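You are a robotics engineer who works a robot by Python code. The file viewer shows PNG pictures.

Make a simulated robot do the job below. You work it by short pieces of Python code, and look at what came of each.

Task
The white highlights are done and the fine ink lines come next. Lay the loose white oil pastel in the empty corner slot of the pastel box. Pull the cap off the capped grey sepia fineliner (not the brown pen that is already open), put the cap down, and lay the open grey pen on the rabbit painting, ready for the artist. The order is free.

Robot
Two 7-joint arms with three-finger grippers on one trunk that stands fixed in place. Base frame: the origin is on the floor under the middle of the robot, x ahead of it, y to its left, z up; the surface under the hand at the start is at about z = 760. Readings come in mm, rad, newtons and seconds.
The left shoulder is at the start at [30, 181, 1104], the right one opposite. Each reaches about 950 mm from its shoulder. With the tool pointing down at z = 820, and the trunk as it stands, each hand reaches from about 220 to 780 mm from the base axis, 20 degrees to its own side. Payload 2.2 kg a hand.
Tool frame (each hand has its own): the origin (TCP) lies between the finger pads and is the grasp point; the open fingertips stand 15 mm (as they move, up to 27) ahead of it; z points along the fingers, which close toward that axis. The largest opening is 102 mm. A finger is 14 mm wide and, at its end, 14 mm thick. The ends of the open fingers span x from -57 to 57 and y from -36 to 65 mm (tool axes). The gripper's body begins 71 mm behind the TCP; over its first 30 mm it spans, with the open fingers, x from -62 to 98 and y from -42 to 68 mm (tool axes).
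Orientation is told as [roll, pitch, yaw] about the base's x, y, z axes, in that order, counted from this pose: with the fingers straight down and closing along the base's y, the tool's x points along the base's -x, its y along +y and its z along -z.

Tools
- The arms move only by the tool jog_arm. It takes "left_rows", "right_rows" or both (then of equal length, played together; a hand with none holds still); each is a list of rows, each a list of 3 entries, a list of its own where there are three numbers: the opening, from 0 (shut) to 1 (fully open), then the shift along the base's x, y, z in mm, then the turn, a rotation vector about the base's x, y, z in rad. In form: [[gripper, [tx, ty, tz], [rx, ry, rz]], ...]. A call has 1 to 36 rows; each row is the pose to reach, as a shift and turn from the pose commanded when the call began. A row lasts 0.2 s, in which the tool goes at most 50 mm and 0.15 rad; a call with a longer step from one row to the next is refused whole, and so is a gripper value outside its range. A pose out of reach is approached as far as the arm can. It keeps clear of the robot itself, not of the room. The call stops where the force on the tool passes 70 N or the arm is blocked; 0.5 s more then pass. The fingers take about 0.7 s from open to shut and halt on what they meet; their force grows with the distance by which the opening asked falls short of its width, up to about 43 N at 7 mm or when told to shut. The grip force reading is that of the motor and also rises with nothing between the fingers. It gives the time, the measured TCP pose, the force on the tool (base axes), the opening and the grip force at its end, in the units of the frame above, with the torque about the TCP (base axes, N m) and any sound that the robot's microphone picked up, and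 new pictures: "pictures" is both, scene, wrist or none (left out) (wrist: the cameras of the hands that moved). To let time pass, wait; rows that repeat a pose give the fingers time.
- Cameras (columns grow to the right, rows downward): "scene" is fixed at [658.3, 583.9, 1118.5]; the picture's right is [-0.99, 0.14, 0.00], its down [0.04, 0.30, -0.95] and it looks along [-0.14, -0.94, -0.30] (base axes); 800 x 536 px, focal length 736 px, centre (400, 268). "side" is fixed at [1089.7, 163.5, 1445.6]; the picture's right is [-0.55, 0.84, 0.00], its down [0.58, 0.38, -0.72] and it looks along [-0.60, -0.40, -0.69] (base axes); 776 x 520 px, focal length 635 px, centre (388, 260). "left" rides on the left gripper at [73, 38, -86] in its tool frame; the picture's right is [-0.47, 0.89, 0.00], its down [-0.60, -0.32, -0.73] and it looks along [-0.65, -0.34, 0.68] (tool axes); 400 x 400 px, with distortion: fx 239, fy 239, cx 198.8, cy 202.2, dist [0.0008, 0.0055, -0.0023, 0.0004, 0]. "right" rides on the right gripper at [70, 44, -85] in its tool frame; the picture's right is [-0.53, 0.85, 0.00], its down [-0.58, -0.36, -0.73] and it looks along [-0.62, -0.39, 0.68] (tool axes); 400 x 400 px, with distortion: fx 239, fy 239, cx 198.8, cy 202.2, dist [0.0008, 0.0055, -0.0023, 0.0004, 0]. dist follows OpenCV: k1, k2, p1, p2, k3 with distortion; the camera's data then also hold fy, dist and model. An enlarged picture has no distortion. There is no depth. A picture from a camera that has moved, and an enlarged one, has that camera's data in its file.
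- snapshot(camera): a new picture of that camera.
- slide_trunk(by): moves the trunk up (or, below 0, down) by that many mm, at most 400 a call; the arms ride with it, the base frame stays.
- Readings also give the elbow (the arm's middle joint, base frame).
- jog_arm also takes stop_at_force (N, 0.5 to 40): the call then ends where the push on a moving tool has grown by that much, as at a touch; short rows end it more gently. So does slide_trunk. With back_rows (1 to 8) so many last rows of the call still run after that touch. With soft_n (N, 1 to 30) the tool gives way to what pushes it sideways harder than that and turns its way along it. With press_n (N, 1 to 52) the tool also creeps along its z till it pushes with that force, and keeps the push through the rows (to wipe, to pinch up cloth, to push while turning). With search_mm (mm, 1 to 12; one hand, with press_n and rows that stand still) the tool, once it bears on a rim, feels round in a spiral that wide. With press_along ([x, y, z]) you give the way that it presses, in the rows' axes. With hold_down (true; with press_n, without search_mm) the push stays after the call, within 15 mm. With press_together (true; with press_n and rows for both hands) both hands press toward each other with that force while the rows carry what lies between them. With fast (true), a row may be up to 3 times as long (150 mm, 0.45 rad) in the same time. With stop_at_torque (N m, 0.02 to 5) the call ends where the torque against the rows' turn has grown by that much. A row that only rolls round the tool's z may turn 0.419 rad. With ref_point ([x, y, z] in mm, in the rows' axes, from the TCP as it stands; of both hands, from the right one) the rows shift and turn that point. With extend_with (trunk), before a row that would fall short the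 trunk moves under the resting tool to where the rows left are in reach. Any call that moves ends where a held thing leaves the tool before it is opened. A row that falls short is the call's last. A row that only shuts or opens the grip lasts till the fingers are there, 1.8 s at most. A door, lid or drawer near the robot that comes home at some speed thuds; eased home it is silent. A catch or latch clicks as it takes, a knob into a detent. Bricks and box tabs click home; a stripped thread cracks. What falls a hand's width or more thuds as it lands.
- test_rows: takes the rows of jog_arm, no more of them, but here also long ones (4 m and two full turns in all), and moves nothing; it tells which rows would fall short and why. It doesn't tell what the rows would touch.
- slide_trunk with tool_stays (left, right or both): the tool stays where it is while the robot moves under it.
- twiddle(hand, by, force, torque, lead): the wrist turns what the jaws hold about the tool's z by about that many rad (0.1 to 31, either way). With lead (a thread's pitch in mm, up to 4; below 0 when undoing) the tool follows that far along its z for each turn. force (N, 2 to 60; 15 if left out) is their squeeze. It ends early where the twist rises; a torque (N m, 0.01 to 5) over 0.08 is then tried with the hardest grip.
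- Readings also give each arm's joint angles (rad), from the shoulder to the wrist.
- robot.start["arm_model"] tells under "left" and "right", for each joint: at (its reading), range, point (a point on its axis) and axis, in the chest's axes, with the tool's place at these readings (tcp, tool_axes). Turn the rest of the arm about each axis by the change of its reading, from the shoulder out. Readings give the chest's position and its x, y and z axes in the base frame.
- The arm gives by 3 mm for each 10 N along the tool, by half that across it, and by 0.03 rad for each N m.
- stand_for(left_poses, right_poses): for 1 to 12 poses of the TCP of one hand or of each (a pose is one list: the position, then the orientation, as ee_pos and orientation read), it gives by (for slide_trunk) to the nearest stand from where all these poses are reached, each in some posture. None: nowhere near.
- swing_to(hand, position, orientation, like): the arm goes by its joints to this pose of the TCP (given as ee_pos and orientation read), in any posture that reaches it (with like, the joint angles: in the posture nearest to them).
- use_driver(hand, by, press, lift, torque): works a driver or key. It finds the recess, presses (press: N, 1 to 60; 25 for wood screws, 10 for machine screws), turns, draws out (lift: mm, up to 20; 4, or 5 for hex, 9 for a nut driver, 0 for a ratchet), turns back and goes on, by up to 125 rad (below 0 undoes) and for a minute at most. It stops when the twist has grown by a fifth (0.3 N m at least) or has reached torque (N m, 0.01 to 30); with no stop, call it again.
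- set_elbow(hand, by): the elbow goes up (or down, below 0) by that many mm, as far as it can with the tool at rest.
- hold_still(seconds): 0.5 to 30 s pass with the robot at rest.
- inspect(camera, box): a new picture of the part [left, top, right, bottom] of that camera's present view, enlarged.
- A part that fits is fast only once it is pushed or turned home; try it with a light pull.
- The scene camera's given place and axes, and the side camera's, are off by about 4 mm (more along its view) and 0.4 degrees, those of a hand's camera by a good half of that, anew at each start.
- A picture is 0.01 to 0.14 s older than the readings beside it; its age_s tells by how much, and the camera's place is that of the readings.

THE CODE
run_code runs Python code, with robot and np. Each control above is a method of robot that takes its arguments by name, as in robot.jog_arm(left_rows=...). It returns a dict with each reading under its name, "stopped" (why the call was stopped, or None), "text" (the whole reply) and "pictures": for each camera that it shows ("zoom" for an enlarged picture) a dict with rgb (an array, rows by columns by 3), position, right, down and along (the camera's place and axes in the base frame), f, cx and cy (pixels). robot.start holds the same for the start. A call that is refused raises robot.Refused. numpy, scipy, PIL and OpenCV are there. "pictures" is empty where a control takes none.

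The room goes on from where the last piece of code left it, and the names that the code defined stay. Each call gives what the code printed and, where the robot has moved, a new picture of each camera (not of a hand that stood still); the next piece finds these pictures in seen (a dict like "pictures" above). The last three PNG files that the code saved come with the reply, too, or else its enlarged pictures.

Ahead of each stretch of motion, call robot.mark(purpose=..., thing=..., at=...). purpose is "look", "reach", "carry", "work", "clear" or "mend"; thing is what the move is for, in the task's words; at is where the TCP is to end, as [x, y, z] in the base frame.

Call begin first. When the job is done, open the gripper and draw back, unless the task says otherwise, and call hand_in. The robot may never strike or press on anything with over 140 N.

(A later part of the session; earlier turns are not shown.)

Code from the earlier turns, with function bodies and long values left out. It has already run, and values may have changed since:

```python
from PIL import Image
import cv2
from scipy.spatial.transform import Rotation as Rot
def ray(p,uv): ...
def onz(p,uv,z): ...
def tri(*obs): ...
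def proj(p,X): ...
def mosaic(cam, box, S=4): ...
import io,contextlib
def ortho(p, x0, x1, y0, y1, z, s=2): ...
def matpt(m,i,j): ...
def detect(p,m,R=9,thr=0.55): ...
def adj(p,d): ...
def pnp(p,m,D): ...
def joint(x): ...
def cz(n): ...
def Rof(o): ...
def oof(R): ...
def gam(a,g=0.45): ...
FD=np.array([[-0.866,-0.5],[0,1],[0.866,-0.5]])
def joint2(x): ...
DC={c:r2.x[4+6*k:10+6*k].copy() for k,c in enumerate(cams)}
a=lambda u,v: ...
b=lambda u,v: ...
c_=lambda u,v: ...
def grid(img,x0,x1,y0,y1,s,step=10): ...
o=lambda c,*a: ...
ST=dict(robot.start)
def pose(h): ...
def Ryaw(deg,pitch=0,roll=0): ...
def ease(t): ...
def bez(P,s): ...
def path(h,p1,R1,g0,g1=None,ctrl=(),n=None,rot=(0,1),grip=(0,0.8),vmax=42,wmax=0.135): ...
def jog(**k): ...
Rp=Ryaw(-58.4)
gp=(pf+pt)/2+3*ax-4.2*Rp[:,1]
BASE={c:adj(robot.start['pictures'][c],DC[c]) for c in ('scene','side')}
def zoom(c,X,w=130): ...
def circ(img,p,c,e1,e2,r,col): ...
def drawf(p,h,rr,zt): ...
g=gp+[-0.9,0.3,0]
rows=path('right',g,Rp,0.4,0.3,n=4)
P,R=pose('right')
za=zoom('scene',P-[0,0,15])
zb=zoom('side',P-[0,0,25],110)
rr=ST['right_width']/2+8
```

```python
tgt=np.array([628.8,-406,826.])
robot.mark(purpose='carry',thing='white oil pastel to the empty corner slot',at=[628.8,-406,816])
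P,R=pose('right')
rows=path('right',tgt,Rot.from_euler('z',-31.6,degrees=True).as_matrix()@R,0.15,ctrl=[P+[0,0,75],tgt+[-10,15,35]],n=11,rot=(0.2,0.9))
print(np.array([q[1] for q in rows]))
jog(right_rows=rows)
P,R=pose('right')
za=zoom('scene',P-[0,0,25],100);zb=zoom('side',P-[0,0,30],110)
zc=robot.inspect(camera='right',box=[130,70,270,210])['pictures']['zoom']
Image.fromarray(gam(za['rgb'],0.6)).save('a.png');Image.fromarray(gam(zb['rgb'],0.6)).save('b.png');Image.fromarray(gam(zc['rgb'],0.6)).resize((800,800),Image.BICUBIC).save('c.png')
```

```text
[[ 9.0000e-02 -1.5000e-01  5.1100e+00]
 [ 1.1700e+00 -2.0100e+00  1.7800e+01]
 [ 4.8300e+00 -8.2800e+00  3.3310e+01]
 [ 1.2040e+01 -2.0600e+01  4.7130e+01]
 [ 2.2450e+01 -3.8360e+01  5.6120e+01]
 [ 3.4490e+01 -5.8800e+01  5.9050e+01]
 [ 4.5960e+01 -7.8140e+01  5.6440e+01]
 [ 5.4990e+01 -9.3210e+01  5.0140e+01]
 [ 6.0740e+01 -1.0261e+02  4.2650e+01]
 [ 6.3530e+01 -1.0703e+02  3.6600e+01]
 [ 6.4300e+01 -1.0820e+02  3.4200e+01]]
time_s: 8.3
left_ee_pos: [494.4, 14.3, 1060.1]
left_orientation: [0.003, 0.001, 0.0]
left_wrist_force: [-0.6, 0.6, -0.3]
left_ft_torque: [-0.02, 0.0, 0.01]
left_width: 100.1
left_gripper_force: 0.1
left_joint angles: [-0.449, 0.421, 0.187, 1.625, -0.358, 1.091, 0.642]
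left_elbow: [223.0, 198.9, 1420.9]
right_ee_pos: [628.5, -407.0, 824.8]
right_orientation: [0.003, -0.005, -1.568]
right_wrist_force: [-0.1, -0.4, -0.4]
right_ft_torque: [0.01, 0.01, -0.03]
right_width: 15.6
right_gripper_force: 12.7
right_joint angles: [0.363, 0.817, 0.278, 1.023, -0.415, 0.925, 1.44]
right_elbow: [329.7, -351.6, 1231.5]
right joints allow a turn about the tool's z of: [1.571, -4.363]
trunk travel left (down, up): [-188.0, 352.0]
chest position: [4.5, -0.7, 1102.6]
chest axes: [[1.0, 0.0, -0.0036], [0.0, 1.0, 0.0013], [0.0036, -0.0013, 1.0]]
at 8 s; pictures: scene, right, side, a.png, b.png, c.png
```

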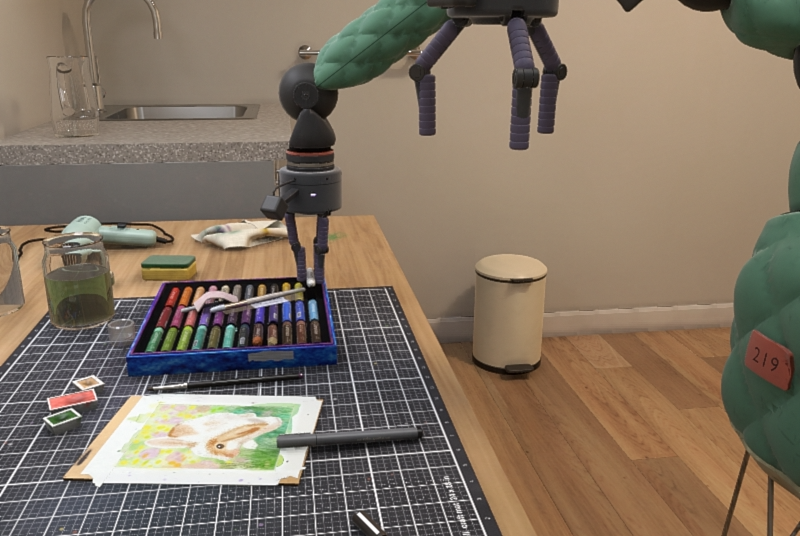

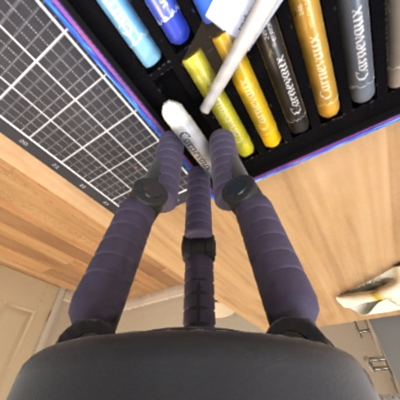

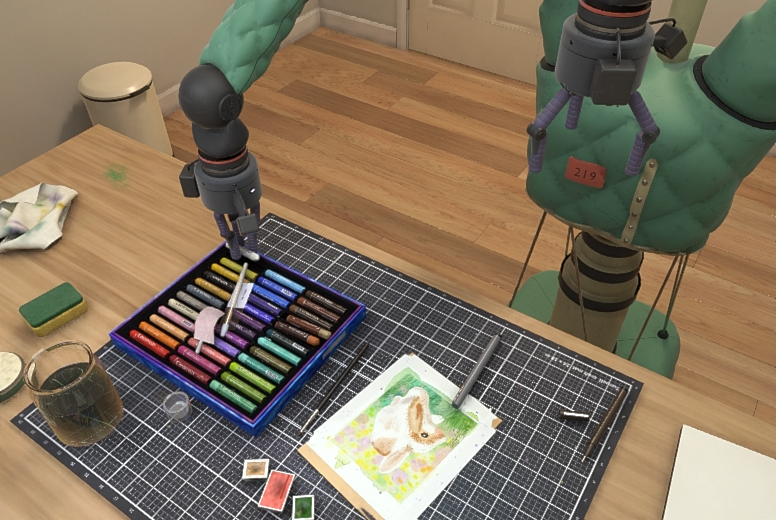

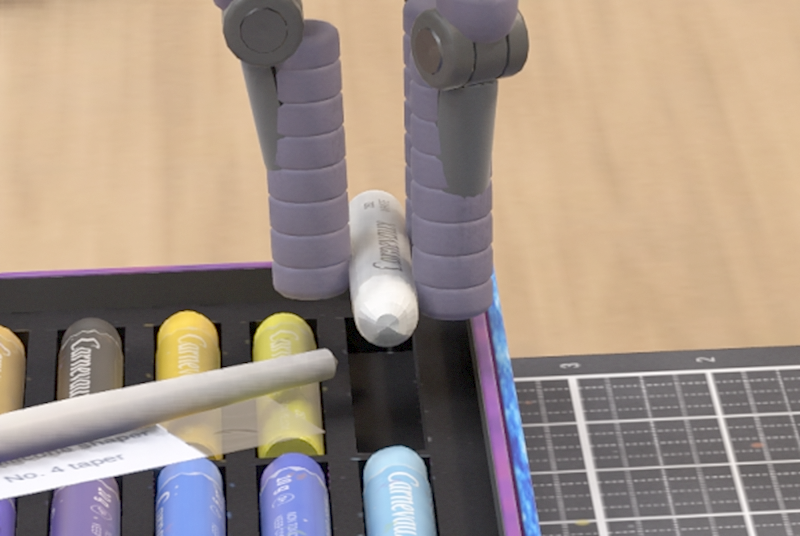

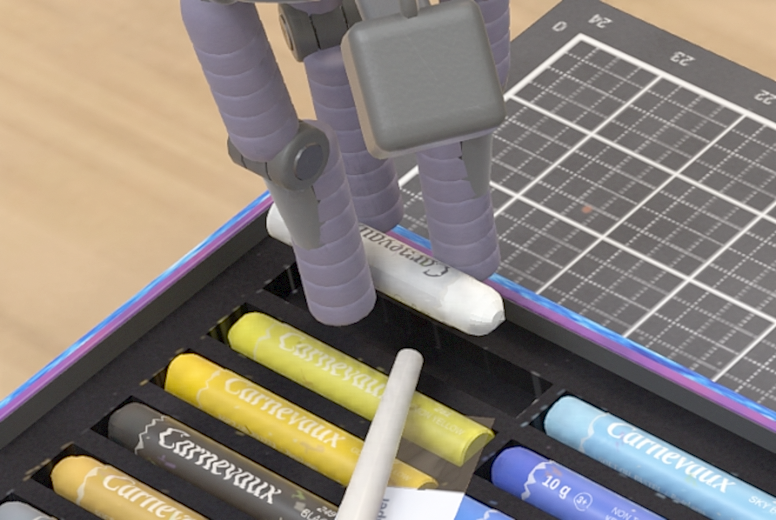

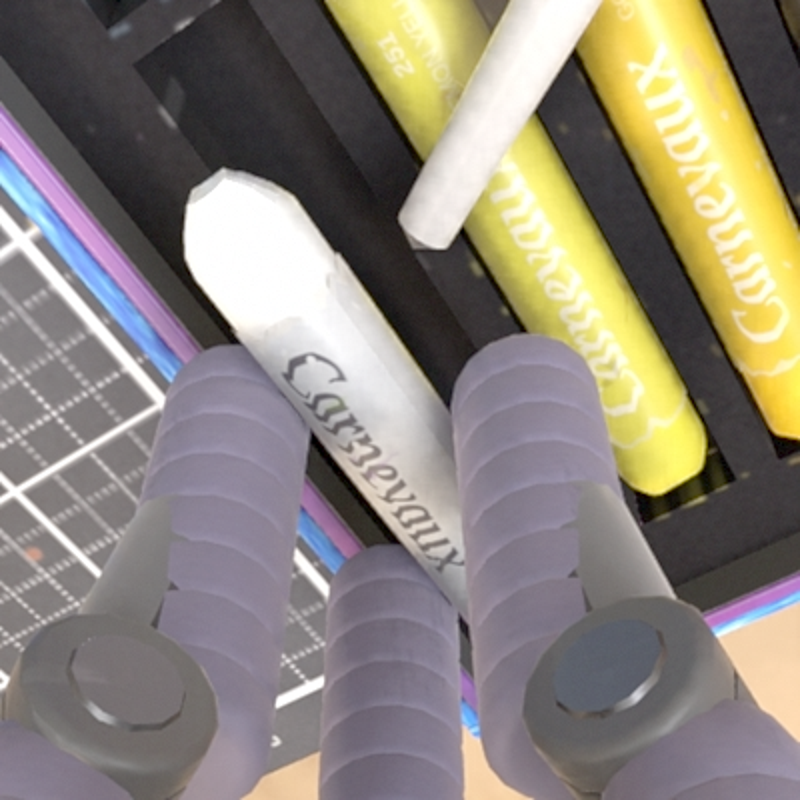

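```python
print('tip',tri((za,(388,322)),(zb,(498,319))))
print('flat',tri((za,(376,216)),(zb,(277,217))))
print('single finger',tri((za,(311,287)),(zb,(342,301))))
print('pair finger',tri((za,(455,307)),(zb,(467,258))))
def ony(p,uv,y):
    o,d=ray(p,uv); return (o+d*(y-o[1])/d[1]).round(1)
print(ony(za,(355,313),-381),ony(za,(418,313),-381),ony(za,(375,190),-433))
print('slot far',ony(za,(345,319),-439.2),ony(za,(412,317),-439.2),'near',ony(za,(357,453),-366.6),ony(za,(426,452),-366.6))
print('brush',ony(za,(337,365),-391))
```

```text
tip (array([ 632.6, -372.6,  801.4]), [0.2, 0.2])
flat (array([ 632.9, -435.2,  800.1]), [0.9, 0.9])
single finger (array([ 644.4, -406.5,  797.6]), [0.4, 0.4])
pair finger (array([ 619.9, -393.8,  797.1]), [0.5, 0.5])
[ 637.7 -381.   800.7] [ 627.1 -381.   800.2] [ 632.4 -433.   806.3]
slot far [ 638.4 -439.2  780.2] [ 626.3 -439.2  780. ] near [ 638.5 -366.6  780.5] [ 626.9 -366.6  780.1]
brush [ 640.9 -391.   788. ]
at 8 s; pictures: none, as the robot has not moved
```

```python
jog(right_rows=[[0.15,[0,0,-3.5],[0,0,0]],[0.15,[0,0,-7],[0,0,0]],[0.15,[0,0,-9.2],[0,0,0]]],stop_at_force=4)
P,R=pose('right')
za=zoom('scene',P-[0,0,25],100);zb=zoom('side',P-[0,0,30],110)
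def dslot(p,z):
    img=gam(p['rgb'],0.6)
    for y in (-379,-433): circ(img,p,np.array([632.6,y,z]),np.array([1,0,0]),np.array([0,0,1]),5.5,(255,0,0))
    return img
Image.fromarray(dslot(za,791.5)).save('a.png');Image.fromarray(dslot(zb,791.5)).save('b.png')
```

```text
time_s: 9.3
left_ee_pos: [494.5, 14.4, 1060.1]
left_orientation: [0.003, 0.001, 0.0]
left_wrist_force: [0.0, -0.4, 0.5]
left_ft_torque: [-0.04, -0.04, 0.0]
left_width: 100.1
left_gripper_force: 0.0
left_joint angles: [-0.449, 0.421, 0.187, 1.625, -0.358, 1.091, 0.642]
left_elbow: [223.0, 198.9, 1420.9]
right_ee_pos: [630.0, -405.8, 816.2]
right_orientation: [0.005, -0.005, -1.567]
right_wrist_force: [-0.2, -0.1, 0.3]
right_ft_torque: [0.01, 0.01, 0.0]
right_width: 15.6
right_gripper_force: 12.2
right_joint angles: [0.367, 0.833, 0.281, 1.014, -0.419, 0.915, 1.44]
right_elbow: [330.0, -350.1, 1229.3]
right joints allow a turn about the tool's z of: [1.571, -4.363]
trunk travel left (down, up): [-188.0, 352.0]
chest position: [4.5, -0.6, 1102.6]
chest axes: [[1.0, 0.0, -0.0035], [0.0, 1.0, 0.0012], [0.0035, -0.0012, 1.0]]
at 9 s; pictures: scene, right, side, a.png, b.png
```

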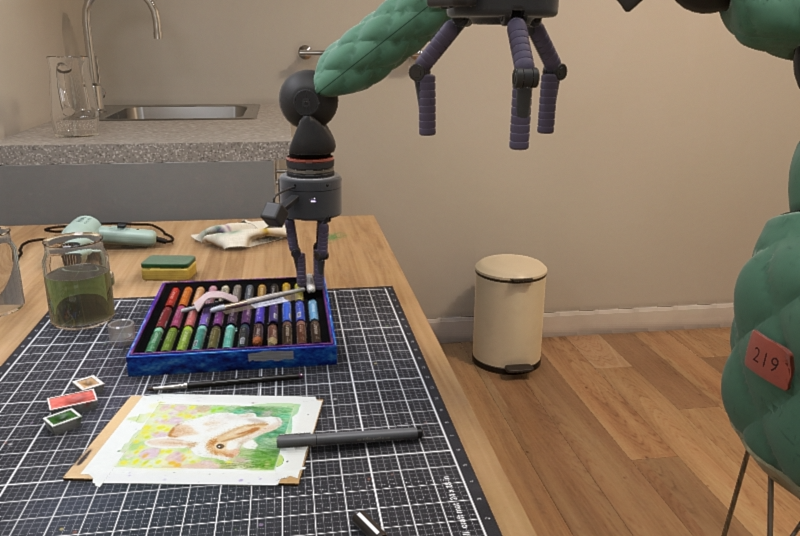

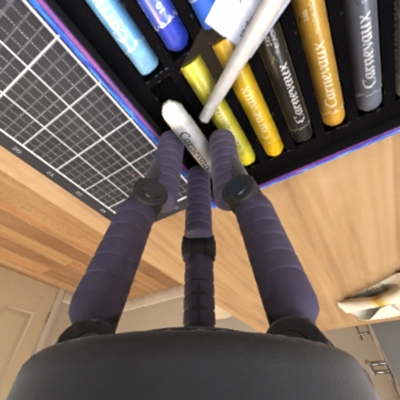

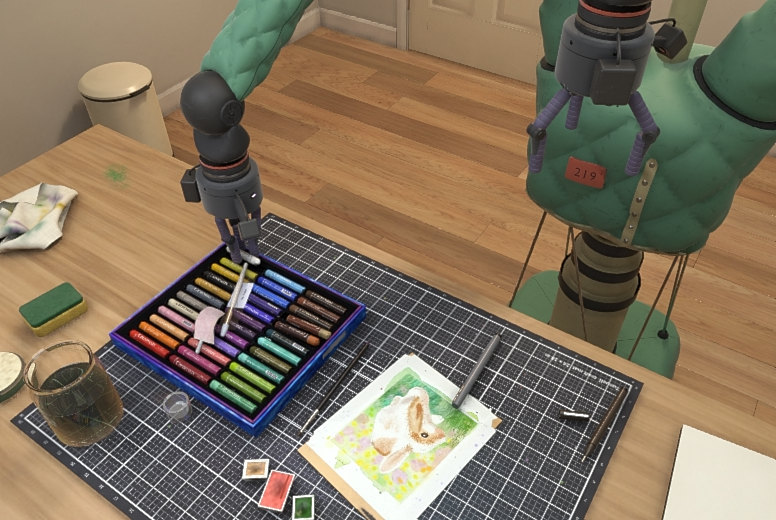

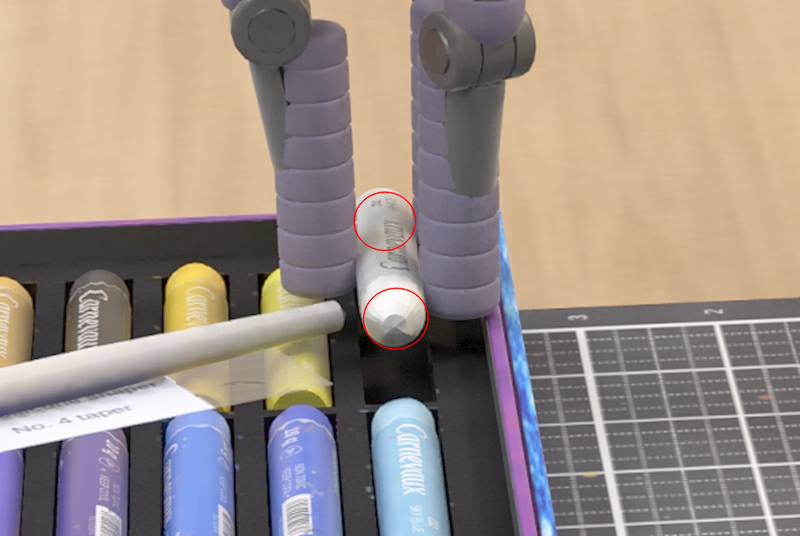

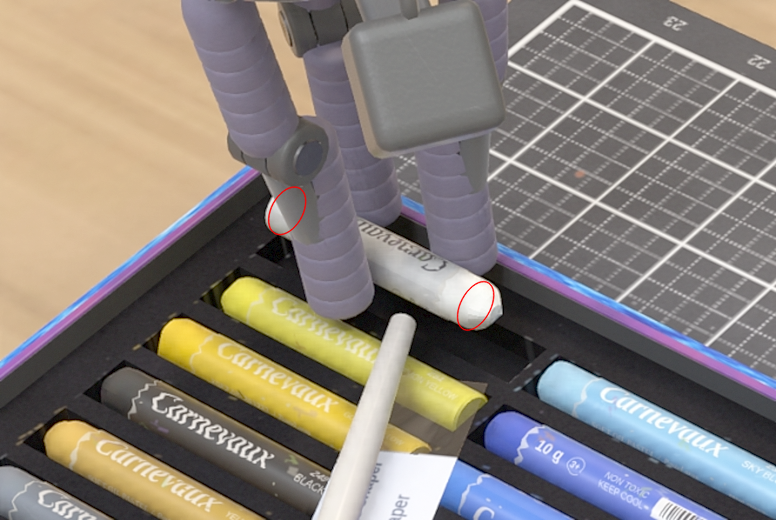

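```python
jog(right_rows=[[0.185,[0,0,-0.5],[0,0,0]],[0.23,[0,0,-0.5],[0,0,0]]])
P,R=pose('right')
za=zoom('scene',P-[0,0,25],100);zb=zoom('side',P-[0,0,30],110)
Image.fromarray(dslot(za,778.5)).save('a.png');Image.fromarray(dslot(zb,778.5)).save('b.png')
```

```text
time_s: 10.5
left_ee_pos: [494.5, 14.4, 1060.0]
left_orientation: [0.003, 0.001, 0.0]
left_wrist_force: [-0.6, -0.2, 0.6]
left_ft_torque: [0.01, 0.01, -0.01]
left_width: 100.1
left_gripper_force: 0.1
left_joint angles: [-0.449, 0.422, 0.187, 1.625, -0.358, 1.091, 0.642]
left_elbow: [223.0, 198.9, 1420.9]
right_ee_pos: [630.5, -405.6, 816.5]
right_orientation: [0.005, -0.004, -1.567]
right_wrist_force: [0.4, 0.5, 1.2]
right_ft_torque: [0.07, -0.05, -0.02]
right_width: 21.6
right_gripper_force: 0.1
right_joint angles: [0.367, 0.834, 0.279, 1.012, -0.415, 0.918, 1.438]
right_elbow: [330.0, -350.1, 1229.3]
right joints allow a turn about the tool's z of: [1.571, -4.363]
trunk travel left (down, up): [-188.0, 352.0]
chest position: [4.5, -0.6, 1102.6]
chest axes: [[1.0, 0.0, -0.0035], [0.0, 1.0, 0.0012], [0.0035, -0.0012, 1.0]]
at 11 s; pictures: scene, right, side, a.png, b.png
```

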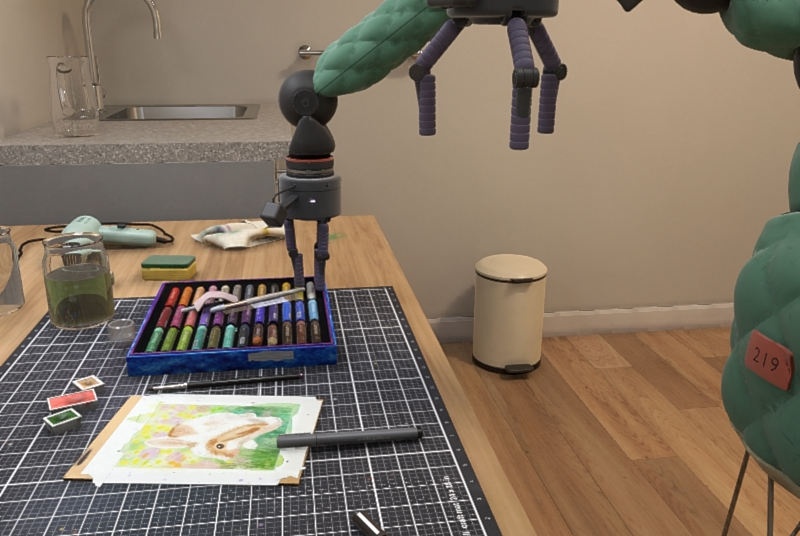

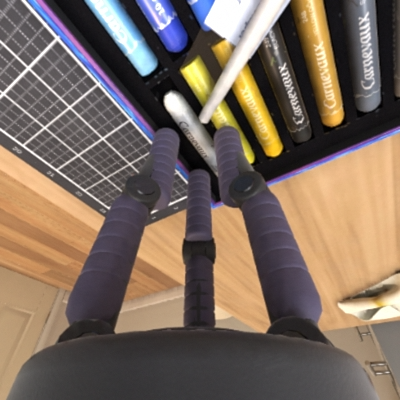

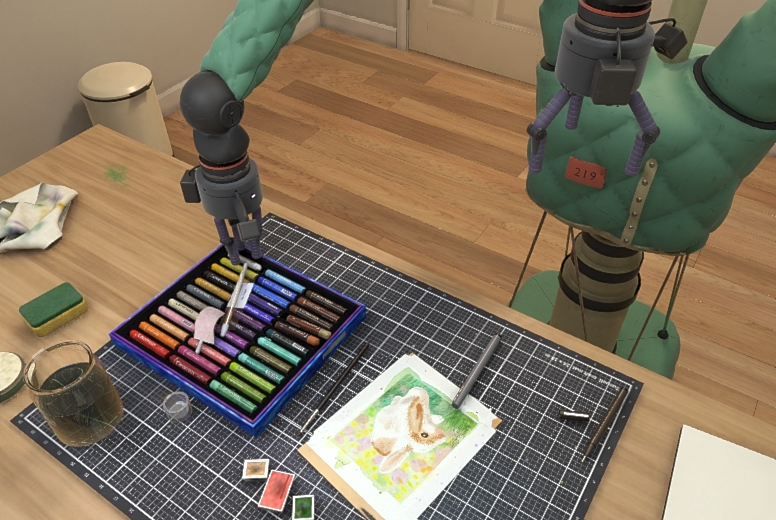

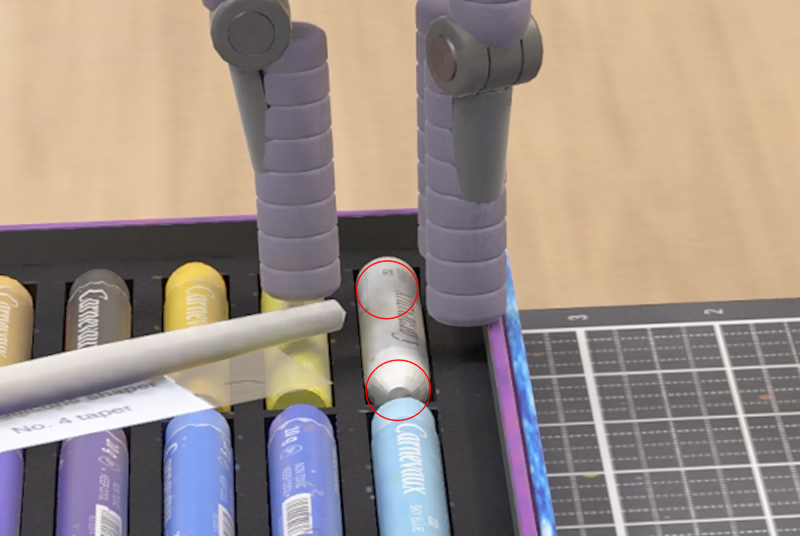

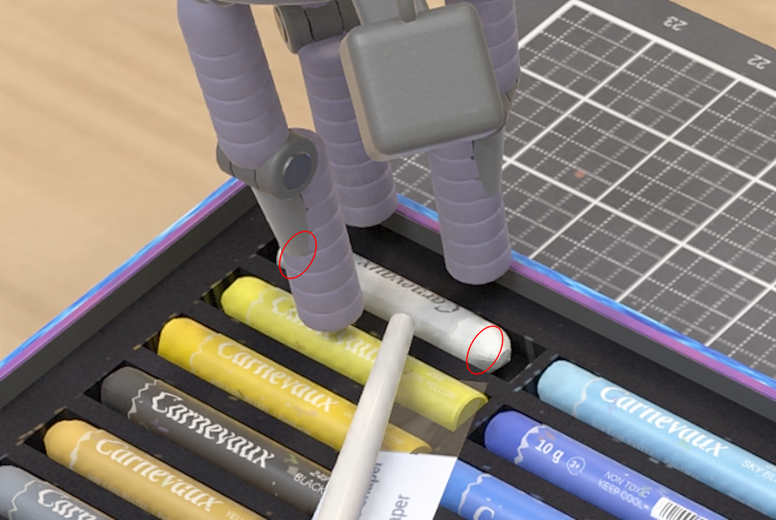

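```python
pc,e1=tri((cz('pen_side'),(258,447)),(cz('pen_scene'),(56,291)),(cz('pen_left'),(258,313)))
pb,e2=tri((cz('pen_side'),(486,77)),(cz('pen_scene'),(744,246)),(cz('pen_left'),(118,65)))
pj,e3=tri((cz('pen_side'),(325,343)),(cz('pen_scene'),(241,278)))
dp=(pc-pb)/np.linalg.norm(pc-pb); print(pc,pb,pj,np.degrees(np.arctan2(dp[1],dp[0])),np.degrees(np.arcsin(dp[2])))
print('paper',tri((cz('pen_side'),(105,264)),(cz('pen_scene'),(202,160)),(cz('pen_left'),(127,305))),tri((cz('pen_side'),(372,481)),(cz('pen_scene'),(105,380)),(cz('pen_left'),(298,271))),tri((cz('paint_side'),(459,275)),(cz('pen_left'),(270,381))))
for uv in ((415,95),(615,240),(392,472),(187,288),(405,41),(665,262),(120,297)): print(onz(cz('paint_side'),uv,766).round(1))
RLg=Ryaw(2.7,-2.2)
RLh=Ryaw(-90,-40); PLh=np.array([570,-10,885.])
RRh=Rot.from_euler('x',50,degrees=True).as_matrix()@Ryaw(-30)
capL=np.array([-80,4,23.5]); PRh=PLh+RLh@capL; print(PRh)
def row(h,p,R,g=0.3):
    p0,Ra=pose(h); return [g,(np.array(p)-p0).tolist(),Rot.from_matrix(R@Ra.T).as_rotvec().tolist()]
print(robot.test_rows(left_rows=[row('left',[598,-24,793],RLg),row('left',PLh,RLh),row('left',PLh,RLh),row('left',PLh,RLh),row('left',PLh,RLh),row('left',[730,-55,820],Ryaw(-10)),row('left',[730,-55,795],Ryaw(-10))],
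  right_rows=[row('right',PRh-100*RRh[:,2],RRh),row('right',PRh-100*RRh[:,2],RRh),row('right',PRh,RRh),row('right',[570,-130,798],Ryaw(-30)),row('right',[520,-280,950],Ryaw(-30)),row('right',[520,-280,950],Ryaw(-30)),row('right',[520,-280,950],Ryaw(-30))])['text'])
```

```text
[678.  -16.3 772.9] [542.4 -22.9 767.4] [642.1 -17.5 771.3] 2.7865335694932463 2.3199273582054447
paper (array([648.1, -75.9, 766. ]), [0.4, 0.3, 0.3]) (array([668.5,   9.3, 767.9]), [0.1, 0.1, 0.2]) (array([729.1, -28.9, 765.3]), [0.2, 0.2])
[662.4 -92.2 766. ]
[679.4  17.7 766. ]
[815.8  -6.3 766. ]
[ 796.2 -119.1  766. ]
[ 639.1 -112.2  766. ]
[677.3  39.9 766. ]
[ 814.6 -139.6  766. ]
[574.         -86.38906428 918.42096436]
left hand would fall short: row 6, 7 (row 6: the arm is stretched; short by 8.0 mm and 0.07 rad; no clear posture reaches the last pose from here; it does with the tool turned by [-0.087, -0.524, 0.0] rad about the base axes; with extend_with the robot looks for a place from which the rows are in reach)
at 11 s; pictures: scene, side
```

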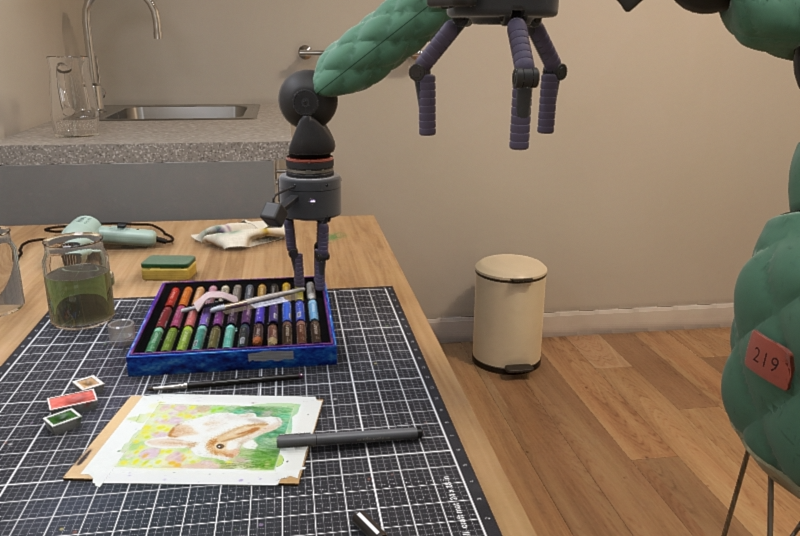

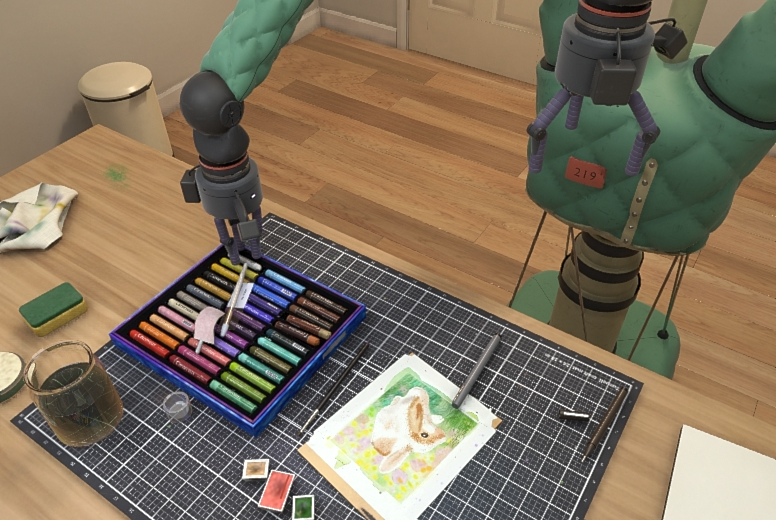

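```python
for p,yaw in (([720,-45],-10),([710,-45],-10),([700,-45],-10),([720,-35],-45),([710,-35],-45),([700,-30],-45),([715,-35],-90),([705,-35],-90)):
    t=robot.test_rows(left_rows=[row('left',[598,-24,793],RLg),row('left',PLh,RLh),row('left',p+[812],Ryaw(yaw)),row('left',p+[794],Ryaw(yaw))])['text']
    print(p,yaw,t[:130])
print(robot.stand_for(left_poses=[[730,-50,795,0,0,-0.5],[730,-50,815,0,0,-0.5]])['text'])
```

```text
[720, -45] -10 left hand would fall short: row 4 (row 4: the arm is stretched; short by 9.0 mm and 0.0 rad; the last pose is in reach with the tr
[710, -45] -10 every row is in reach
[700, -45] -10 every row is in reach
[720, -35] -45 every row is in reach
[710, -35] -45 every row is in reach
[700, -30] -45 every row is in reach
[715, -35] -90 every row is in reach
[705, -35] -90 every row is in reach
by: None
at 11 s; pictures: scene, side
```

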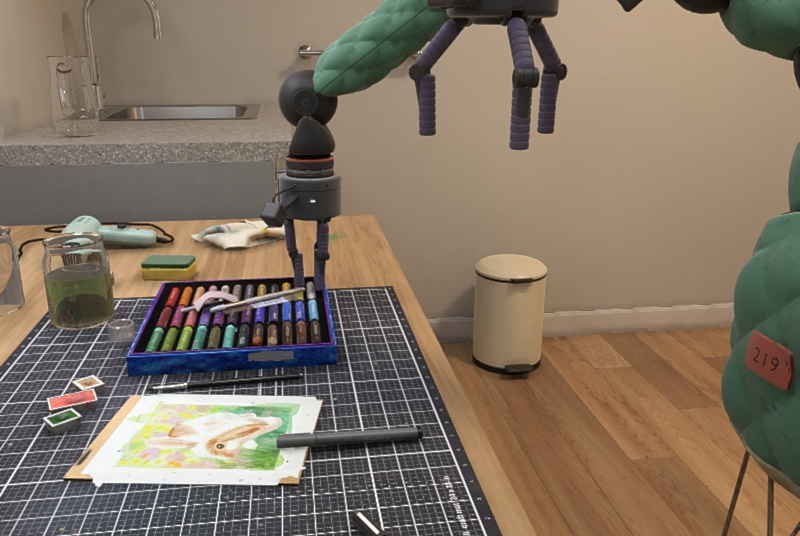

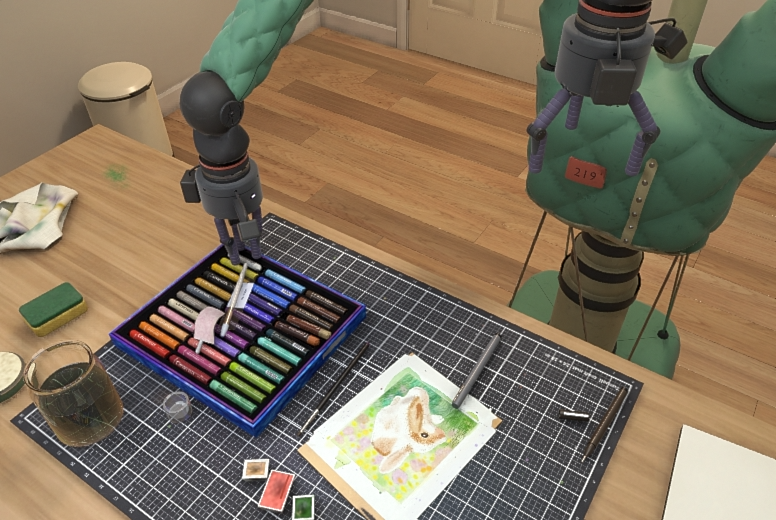

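```python
wait=PRh-110*RRh[:,2]
robot.mark(purpose='clear',thing='white oil pastel in the pastel box',at=wait.round(1).tolist())
P,R=pose('right')
rows=path('right',wait,RRh,0.23,0.4,ctrl=[P+[0,0,110],wait+[0,-70,10]],rot=(0.12,1),grip=(0.3,0.8))
print(len(rows),robot.test_rows(right_rows=rows)['text'])
jog(right_rows=rows)
gpen=pb+dp*55
gL=gpen-RLg@np.array([0,4.1,23.7]); print(gpen,gL)
preL=gL+[0,0,18]
robot.mark(purpose='reach',thing='capped grey sepia fineliner',at=gL.round(1).tolist())
rows=path('left',preL,RLg,1.0,0.38,ctrl=[preL+[0,0,110]],rot=(0,0.9))
if not ST['stopped']: jog(left_rows=rows)
P,R=pose('left')
za=zoom('scene',P-[0,0,25],180);zb=zoom('side',P-[0,0,30],140)
rr=ST['left_width']/2+8
Image.fromarray(drawf(za,'left',rr,27)).save('a.png');Image.fromarray(drawf(zb,'left',rr,27)).save('b.png')
Image.fromarray(gam(zoom('side',[640,-390,780],110)['rgb'],0.6)).save('c.png')
```

```text
14 every row is in reach
time_s: 13.8
left_ee_pos: [494.5, 14.4, 1060.0]
left_orientation: [0.003, 0.001, 0.0]
left_wrist_force: [-0.2, -0.6, 0.9]
left_ft_torque: [-0.02, -0.03, 0.02]
left_width: 100.1
left_gripper_force: 0.0
left_joint angles: [-0.449, 0.422, 0.187, 1.623, -0.358, 1.093, 0.642]
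left_elbow: [224.3, 194.4, 1421.6]
right_ee_pos: [573.2, -171.2, 989.5]
right_orientation: [0.802, 0.395, -0.355]
right_wrist_force: [-0.3, -0.2, -0.9]
right_ft_torque: [0.03, 0.01, 0.01]
right_width: 38.4
right_gripper_force: 0.0
right_joint angles: [0.258, 0.492, 0.363, 1.337, 0.557, 1.157, -0.016]
right_elbow: [275.3, -330.6, 1322.8]
right joints allow a turn about the tool's z of: [2.967, -2.967]
trunk travel left (down, up): [-188.0, 352.0]
chest position: [4.3, -0.4, 1102.6]
chest axes: [[1.0, 0.0, -0.0034], [0.0, 1.0, 0.001], [0.0034, -0.001, 1.0]]
[597.28994154 -20.22836568 769.62636194] [596.5742969  -24.36667119 793.30889305]
time_s: 17.0
left_ee_pos: [596.4, -23.4, 813.5]
left_orientation: [0.003, -0.039, 0.045]
left_wrist_force: [-0.7, -0.1, -0.1]
left_ft_torque: [0.04, -0.02, 0.02]
left_width: 36.7
left_gripper_force: 0.0
left_joint angles: [-0.302, 0.962, 0.291, 1.25, -0.51, 0.775, 0.73]
left_elbow: [358.9, 130.2, 1260.9]
right_ee_pos: [573.4, -171.7, 989.5]
right_orientation: [0.802, 0.395, -0.355]
right_wrist_force: [-0.8, -0.7, 0.1]
right_ft_torque: [-0.01, 0.01, 0.01]
right_width: 38.4
right_gripper_force: 0.1
right_joint angles: [0.26, 0.49, 0.363, 1.337, 0.557, 1.159, -0.017]
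right_elbow: [276.7, -332.7, 1324.8]
left joints allow a turn about the tool's z of: [3.665, -2.269]
trunk travel left (down, up): [-188.0, 352.0]
chest position: [4.8, -0.6, 1102.6]
chest axes: [[1.0, 0.0, -0.0038], [0.0, 1.0, 0.0012], [0.0038, -0.0012, 1.0]]
at 17 s; pictures: scene, right, left, side, a.png, b.png, c.png
```

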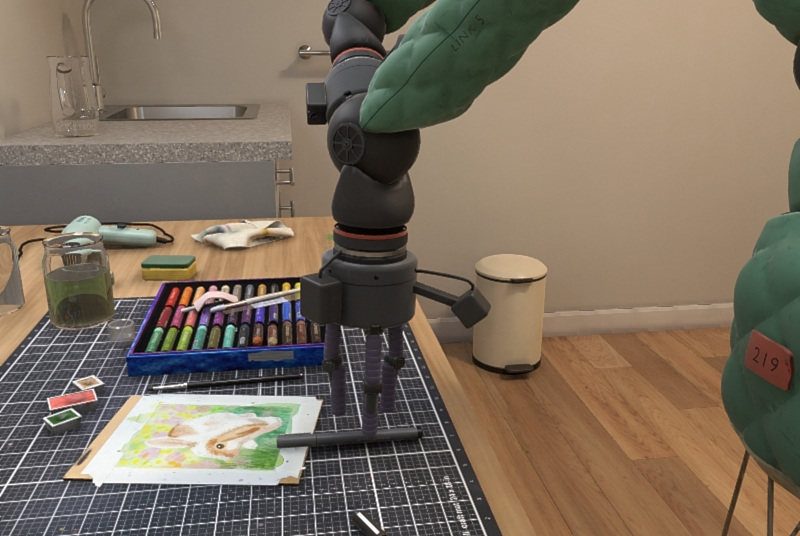

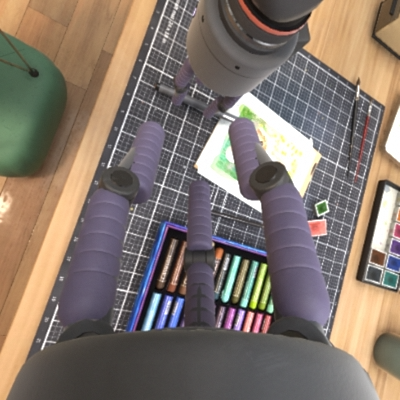

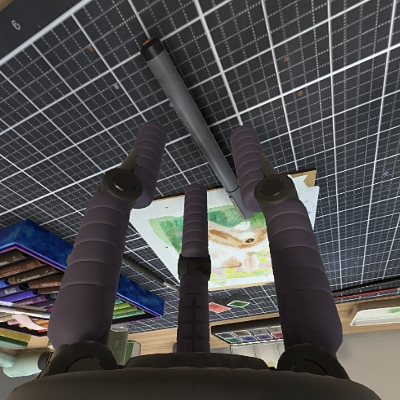

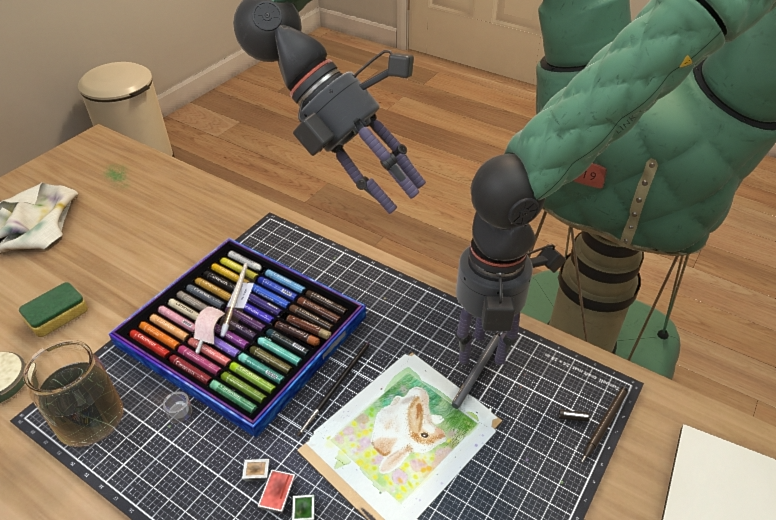

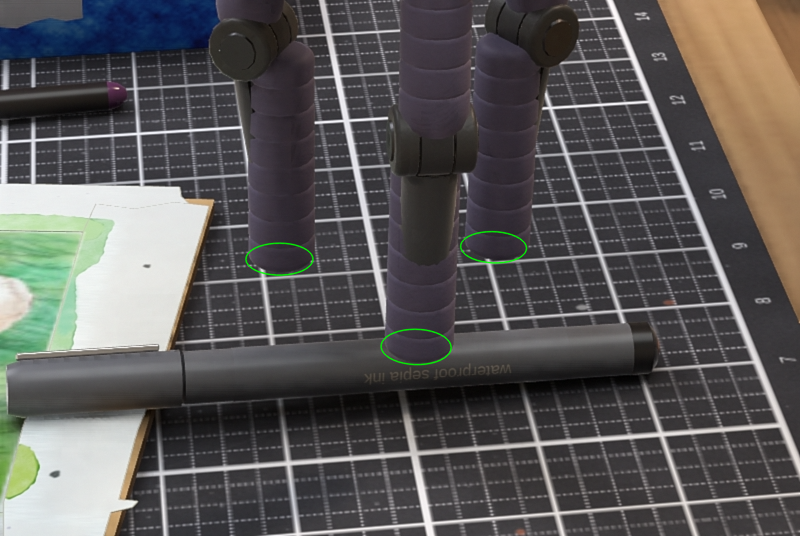

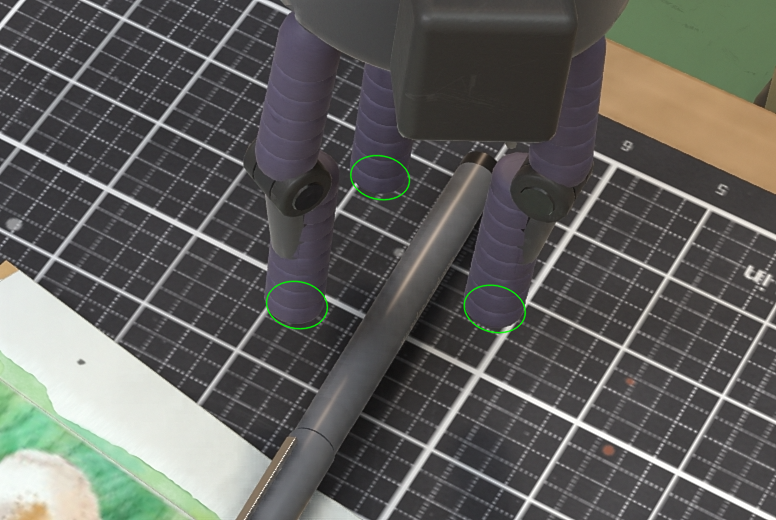

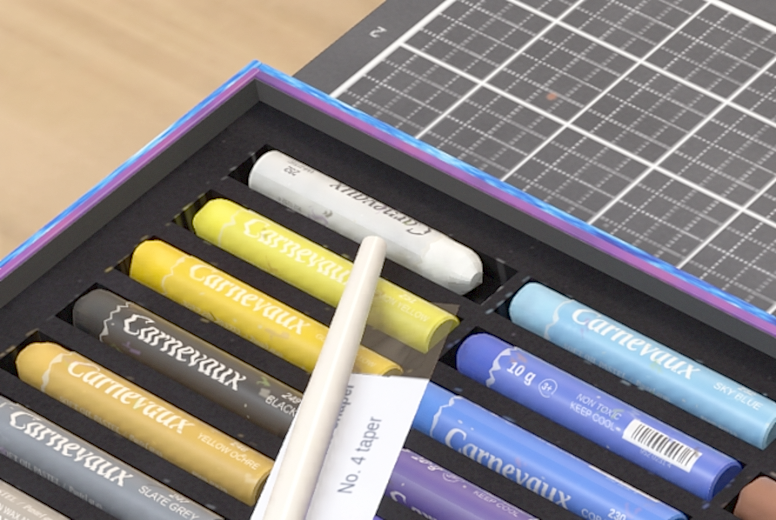

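```python
g=gL+[0.5,0,-0.5]
jog(left_rows=path('left',g,RLg,0.38,0.28,n=4))
P,R=pose('left'); print(P-g)
dz=float(np.clip(g[2]-P[2],-1.5,0.8))
if not ST['stopped'] and np.linalg.norm(P-g)<3:
    jog(left_rows=[[0.2,[0,0,dz],[0,0,0]],[0.07,[0,0,dz],[0,0,0]]])
P,R=pose('left')
za=zoom('scene',P-[-10,0,20],180);zb=zoom('side',P-[0,0,30],140)
rr=ST['left_width']/2+8
Image.fromarray(drawf(za,'left',rr,27.7)).save('a.png');Image.fromarray(drawf(zb,'left',rr,27.7)).save('b.png')
```

```text
time_s: 18.3
left_ee_pos: [596.0, -25.3, 792.7]
left_orientation: [-0.002, -0.035, 0.05]
left_wrist_force: [1.2, 0.2, 0.2]
left_ft_torque: [0.04, -0.01, -0.04]
left_width: 26.8
left_gripper_force: 0.1
left_joint angles: [-0.29, 0.998, 0.3, 1.227, -0.517, 0.75, 0.74]
left_elbow: [363.1, 126.2, 1247.5]
right_ee_pos: [573.4, -171.7, 989.5]
right_orientation: [0.802, 0.395, -0.355]
right_wrist_force: [-0.3, 0.0, 0.1]
right_ft_torque: [0.01, 0.0, -0.01]
right_width: 38.4
right_gripper_force: 0.0
right_joint angles: [0.26, 0.49, 0.365, 1.337, 0.557, 1.159, -0.017]
right_elbow: [276.7, -332.7, 1324.8]
left joints allow a turn about the tool's z of: [3.665, -2.269]
trunk travel left (down, up): [-188.0, 352.0]
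chest position: [4.9, -0.6, 1102.6]
chest axes: [[1.0, 0.0, -0.0039], [0.0, 1.0, 0.0012], [0.0039, -0.0012, 1.0]]
[-1.0742969  -0.93332881 -0.10889305]
time_s: 19.4
left_ee_pos: [597.0, -24.5, 793.1]
left_orientation: [-0.002, -0.04, 0.051]
left_wrist_force: [0.6, 0.4, -0.7]
left_ft_torque: [0.02, 0.05, 0.0]
left_width: 14.0
left_gripper_force: 42.2
left_joint angles: [-0.29, 0.991, 0.304, 1.232, -0.525, 0.744, 0.747]
left_elbow: [362.5, 129.1, 1248.0]
right_ee_pos: [573.4, -171.7, 989.5]
right_orientation: [0.802, 0.395, -0.355]
right_wrist_force: [0.5, -0.2, -0.1]
right_ft_torque: [-0.01, 0.02, 0.01]
right_width: 38.4
right_gripper_force: 0.1
right_joint angles: [0.26, 0.49, 0.365, 1.337, 0.557, 1.159, -0.017]
right_elbow: [276.7, -332.7, 1324.8]
left joints allow a turn about the tool's z of: [3.665, -2.269]
trunk travel left (down, up): [-188.0, 352.0]
chest position: [4.8, -0.6, 1102.6]
chest axes: [[1.0, 0.0, -0.0038], [0.0, 1.0, 0.0012], [0.0038, -0.0012, 1.0]]
at 20 s; pictures: scene, left, side, a.png, b.png
```

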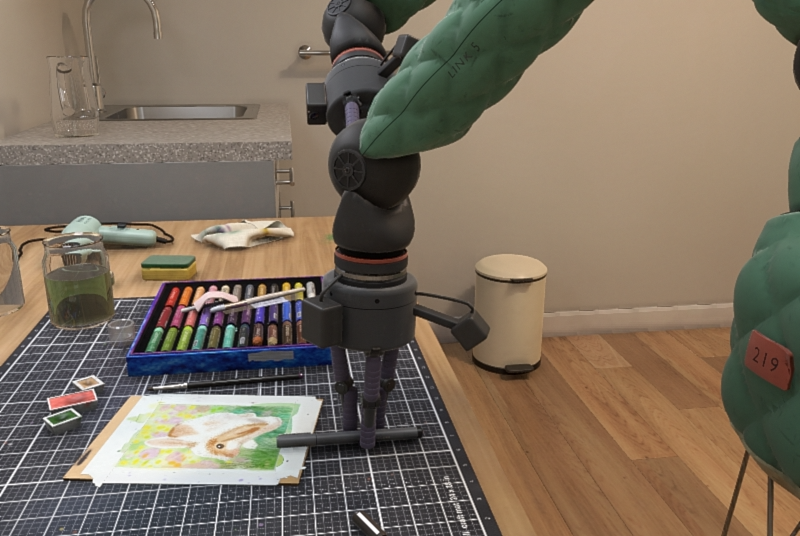

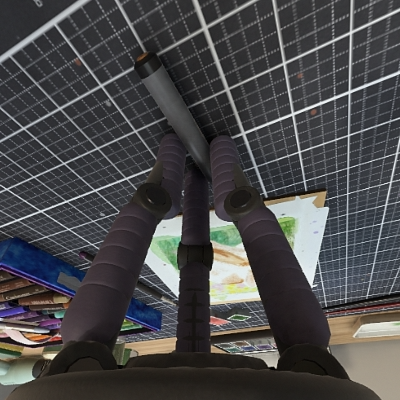

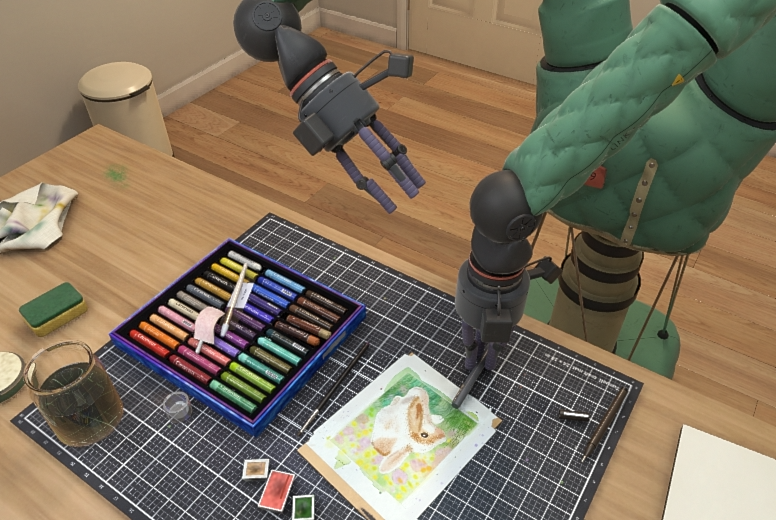

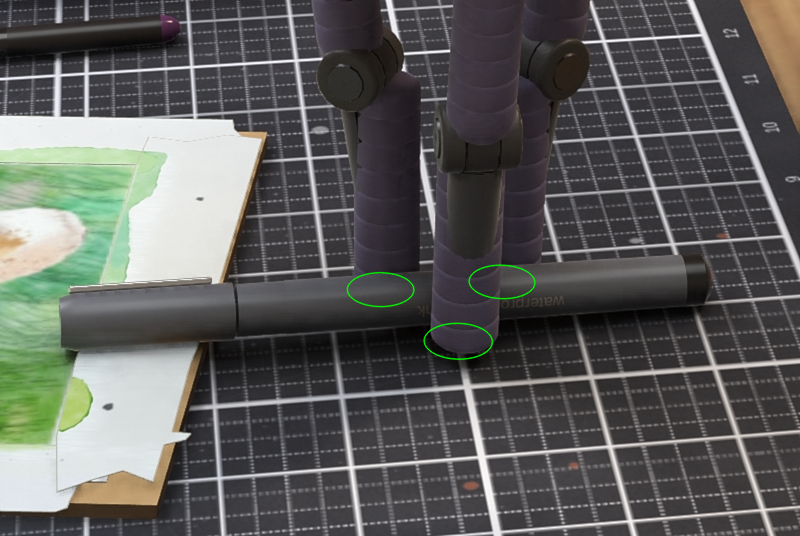

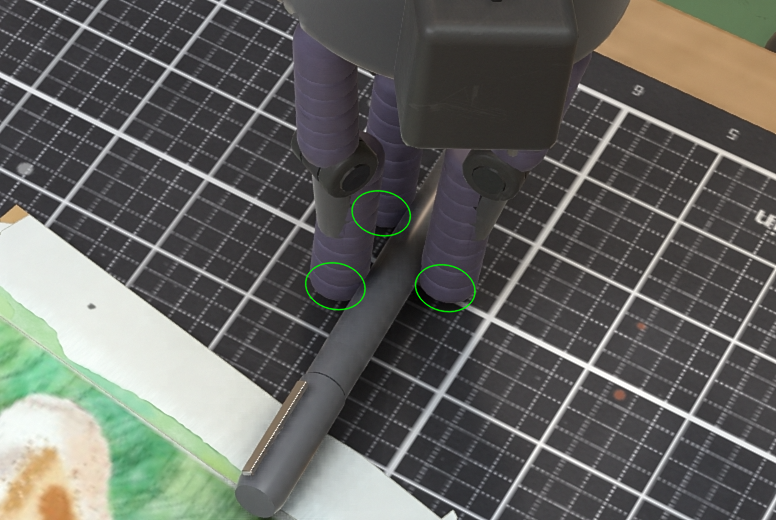

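```python
robot.mark(purpose='carry',thing='capped grey sepia fineliner, cap toward the other hand',at=PLh.tolist())
P,R=pose('left')
rows=path('left',PLh,RLh,0.07,ctrl=[P+[0,0,80]],rot=(0.12,1),wmax=0.145)
zmin=[min((P+np.array(q[1])+Rot.from_rotvec(q[2]).as_matrix()@R@np.array(e))[2] for e in ([55,4,24],[-81,4,24])) for q in rows]
print(len(rows),np.round(zmin,1),robot.test_rows(left_rows=rows)['text'])
jog(left_rows=rows)
P,R=pose('left'); ce=P+R@np.array([-81.5,4,23.5]); print(ce)
zb=zoom('side',ce+[0,20,-10],200)
Image.fromarray(gam(zb['rgb'],0.7)).save('a.png')
with contextlib.redirect_stdout(io.StringIO()):
    MR=mosaic('right',[0,0,400,400],4)
Image.fromarray(MR['rgb'][:900,300:1300]).save('b.png')
```

```text
17 [768.5 772.9 778.5 785.3 792.7 800.1 807.2 813.6 819.  823.3 826.6 828.9
 830.4 831.2 831.5 831.5 831.3] every row is in reach
time_s: 24.3
left_ee_pos: [570.2, -10.2, 885.2]
left_orientation: [-0.005, -0.696, -1.574]
left_wrist_force: [0.0, 0.1, 0.7]
left_ft_torque: [0.02, -0.01, -0.01]
left_width: 14.0
left_gripper_force: 41.4
left_joint angles: [-0.052, 0.7, 0.354, 1.452, 0.559, 0.698, -1.965]
left_elbow: [332.5, 236.4, 1299.8]
right_ee_pos: [573.3, -171.4, 989.6]
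right_orientation: [0.802, 0.395, -0.355]
right_wrist_force: [-1.1, 0.1, 0.3]
right_ft_torque: [-0.02, 0.04, -0.02]
right_width: 38.4
right_gripper_force: 0.1
right_joint angles: [0.26, 0.49, 0.363, 1.337, 0.557, 1.159, -0.017]
right_elbow: [276.7, -332.7, 1324.8]
left joints allow a turn about the tool's z of: [1.047, -4.887]
trunk travel left (down, up): [-188.0, 352.0]
chest position: [4.7, -0.1, 1102.6]
chest axes: [[1.0, 0.0, -0.0037], [0.0, 1.0, 0.0007], [0.0037, -0.0007, 1.0]]
[573.83374942 -87.83592796 919.40465691]
at 24 s; pictures: scene, left, side, a.png, b.png
```

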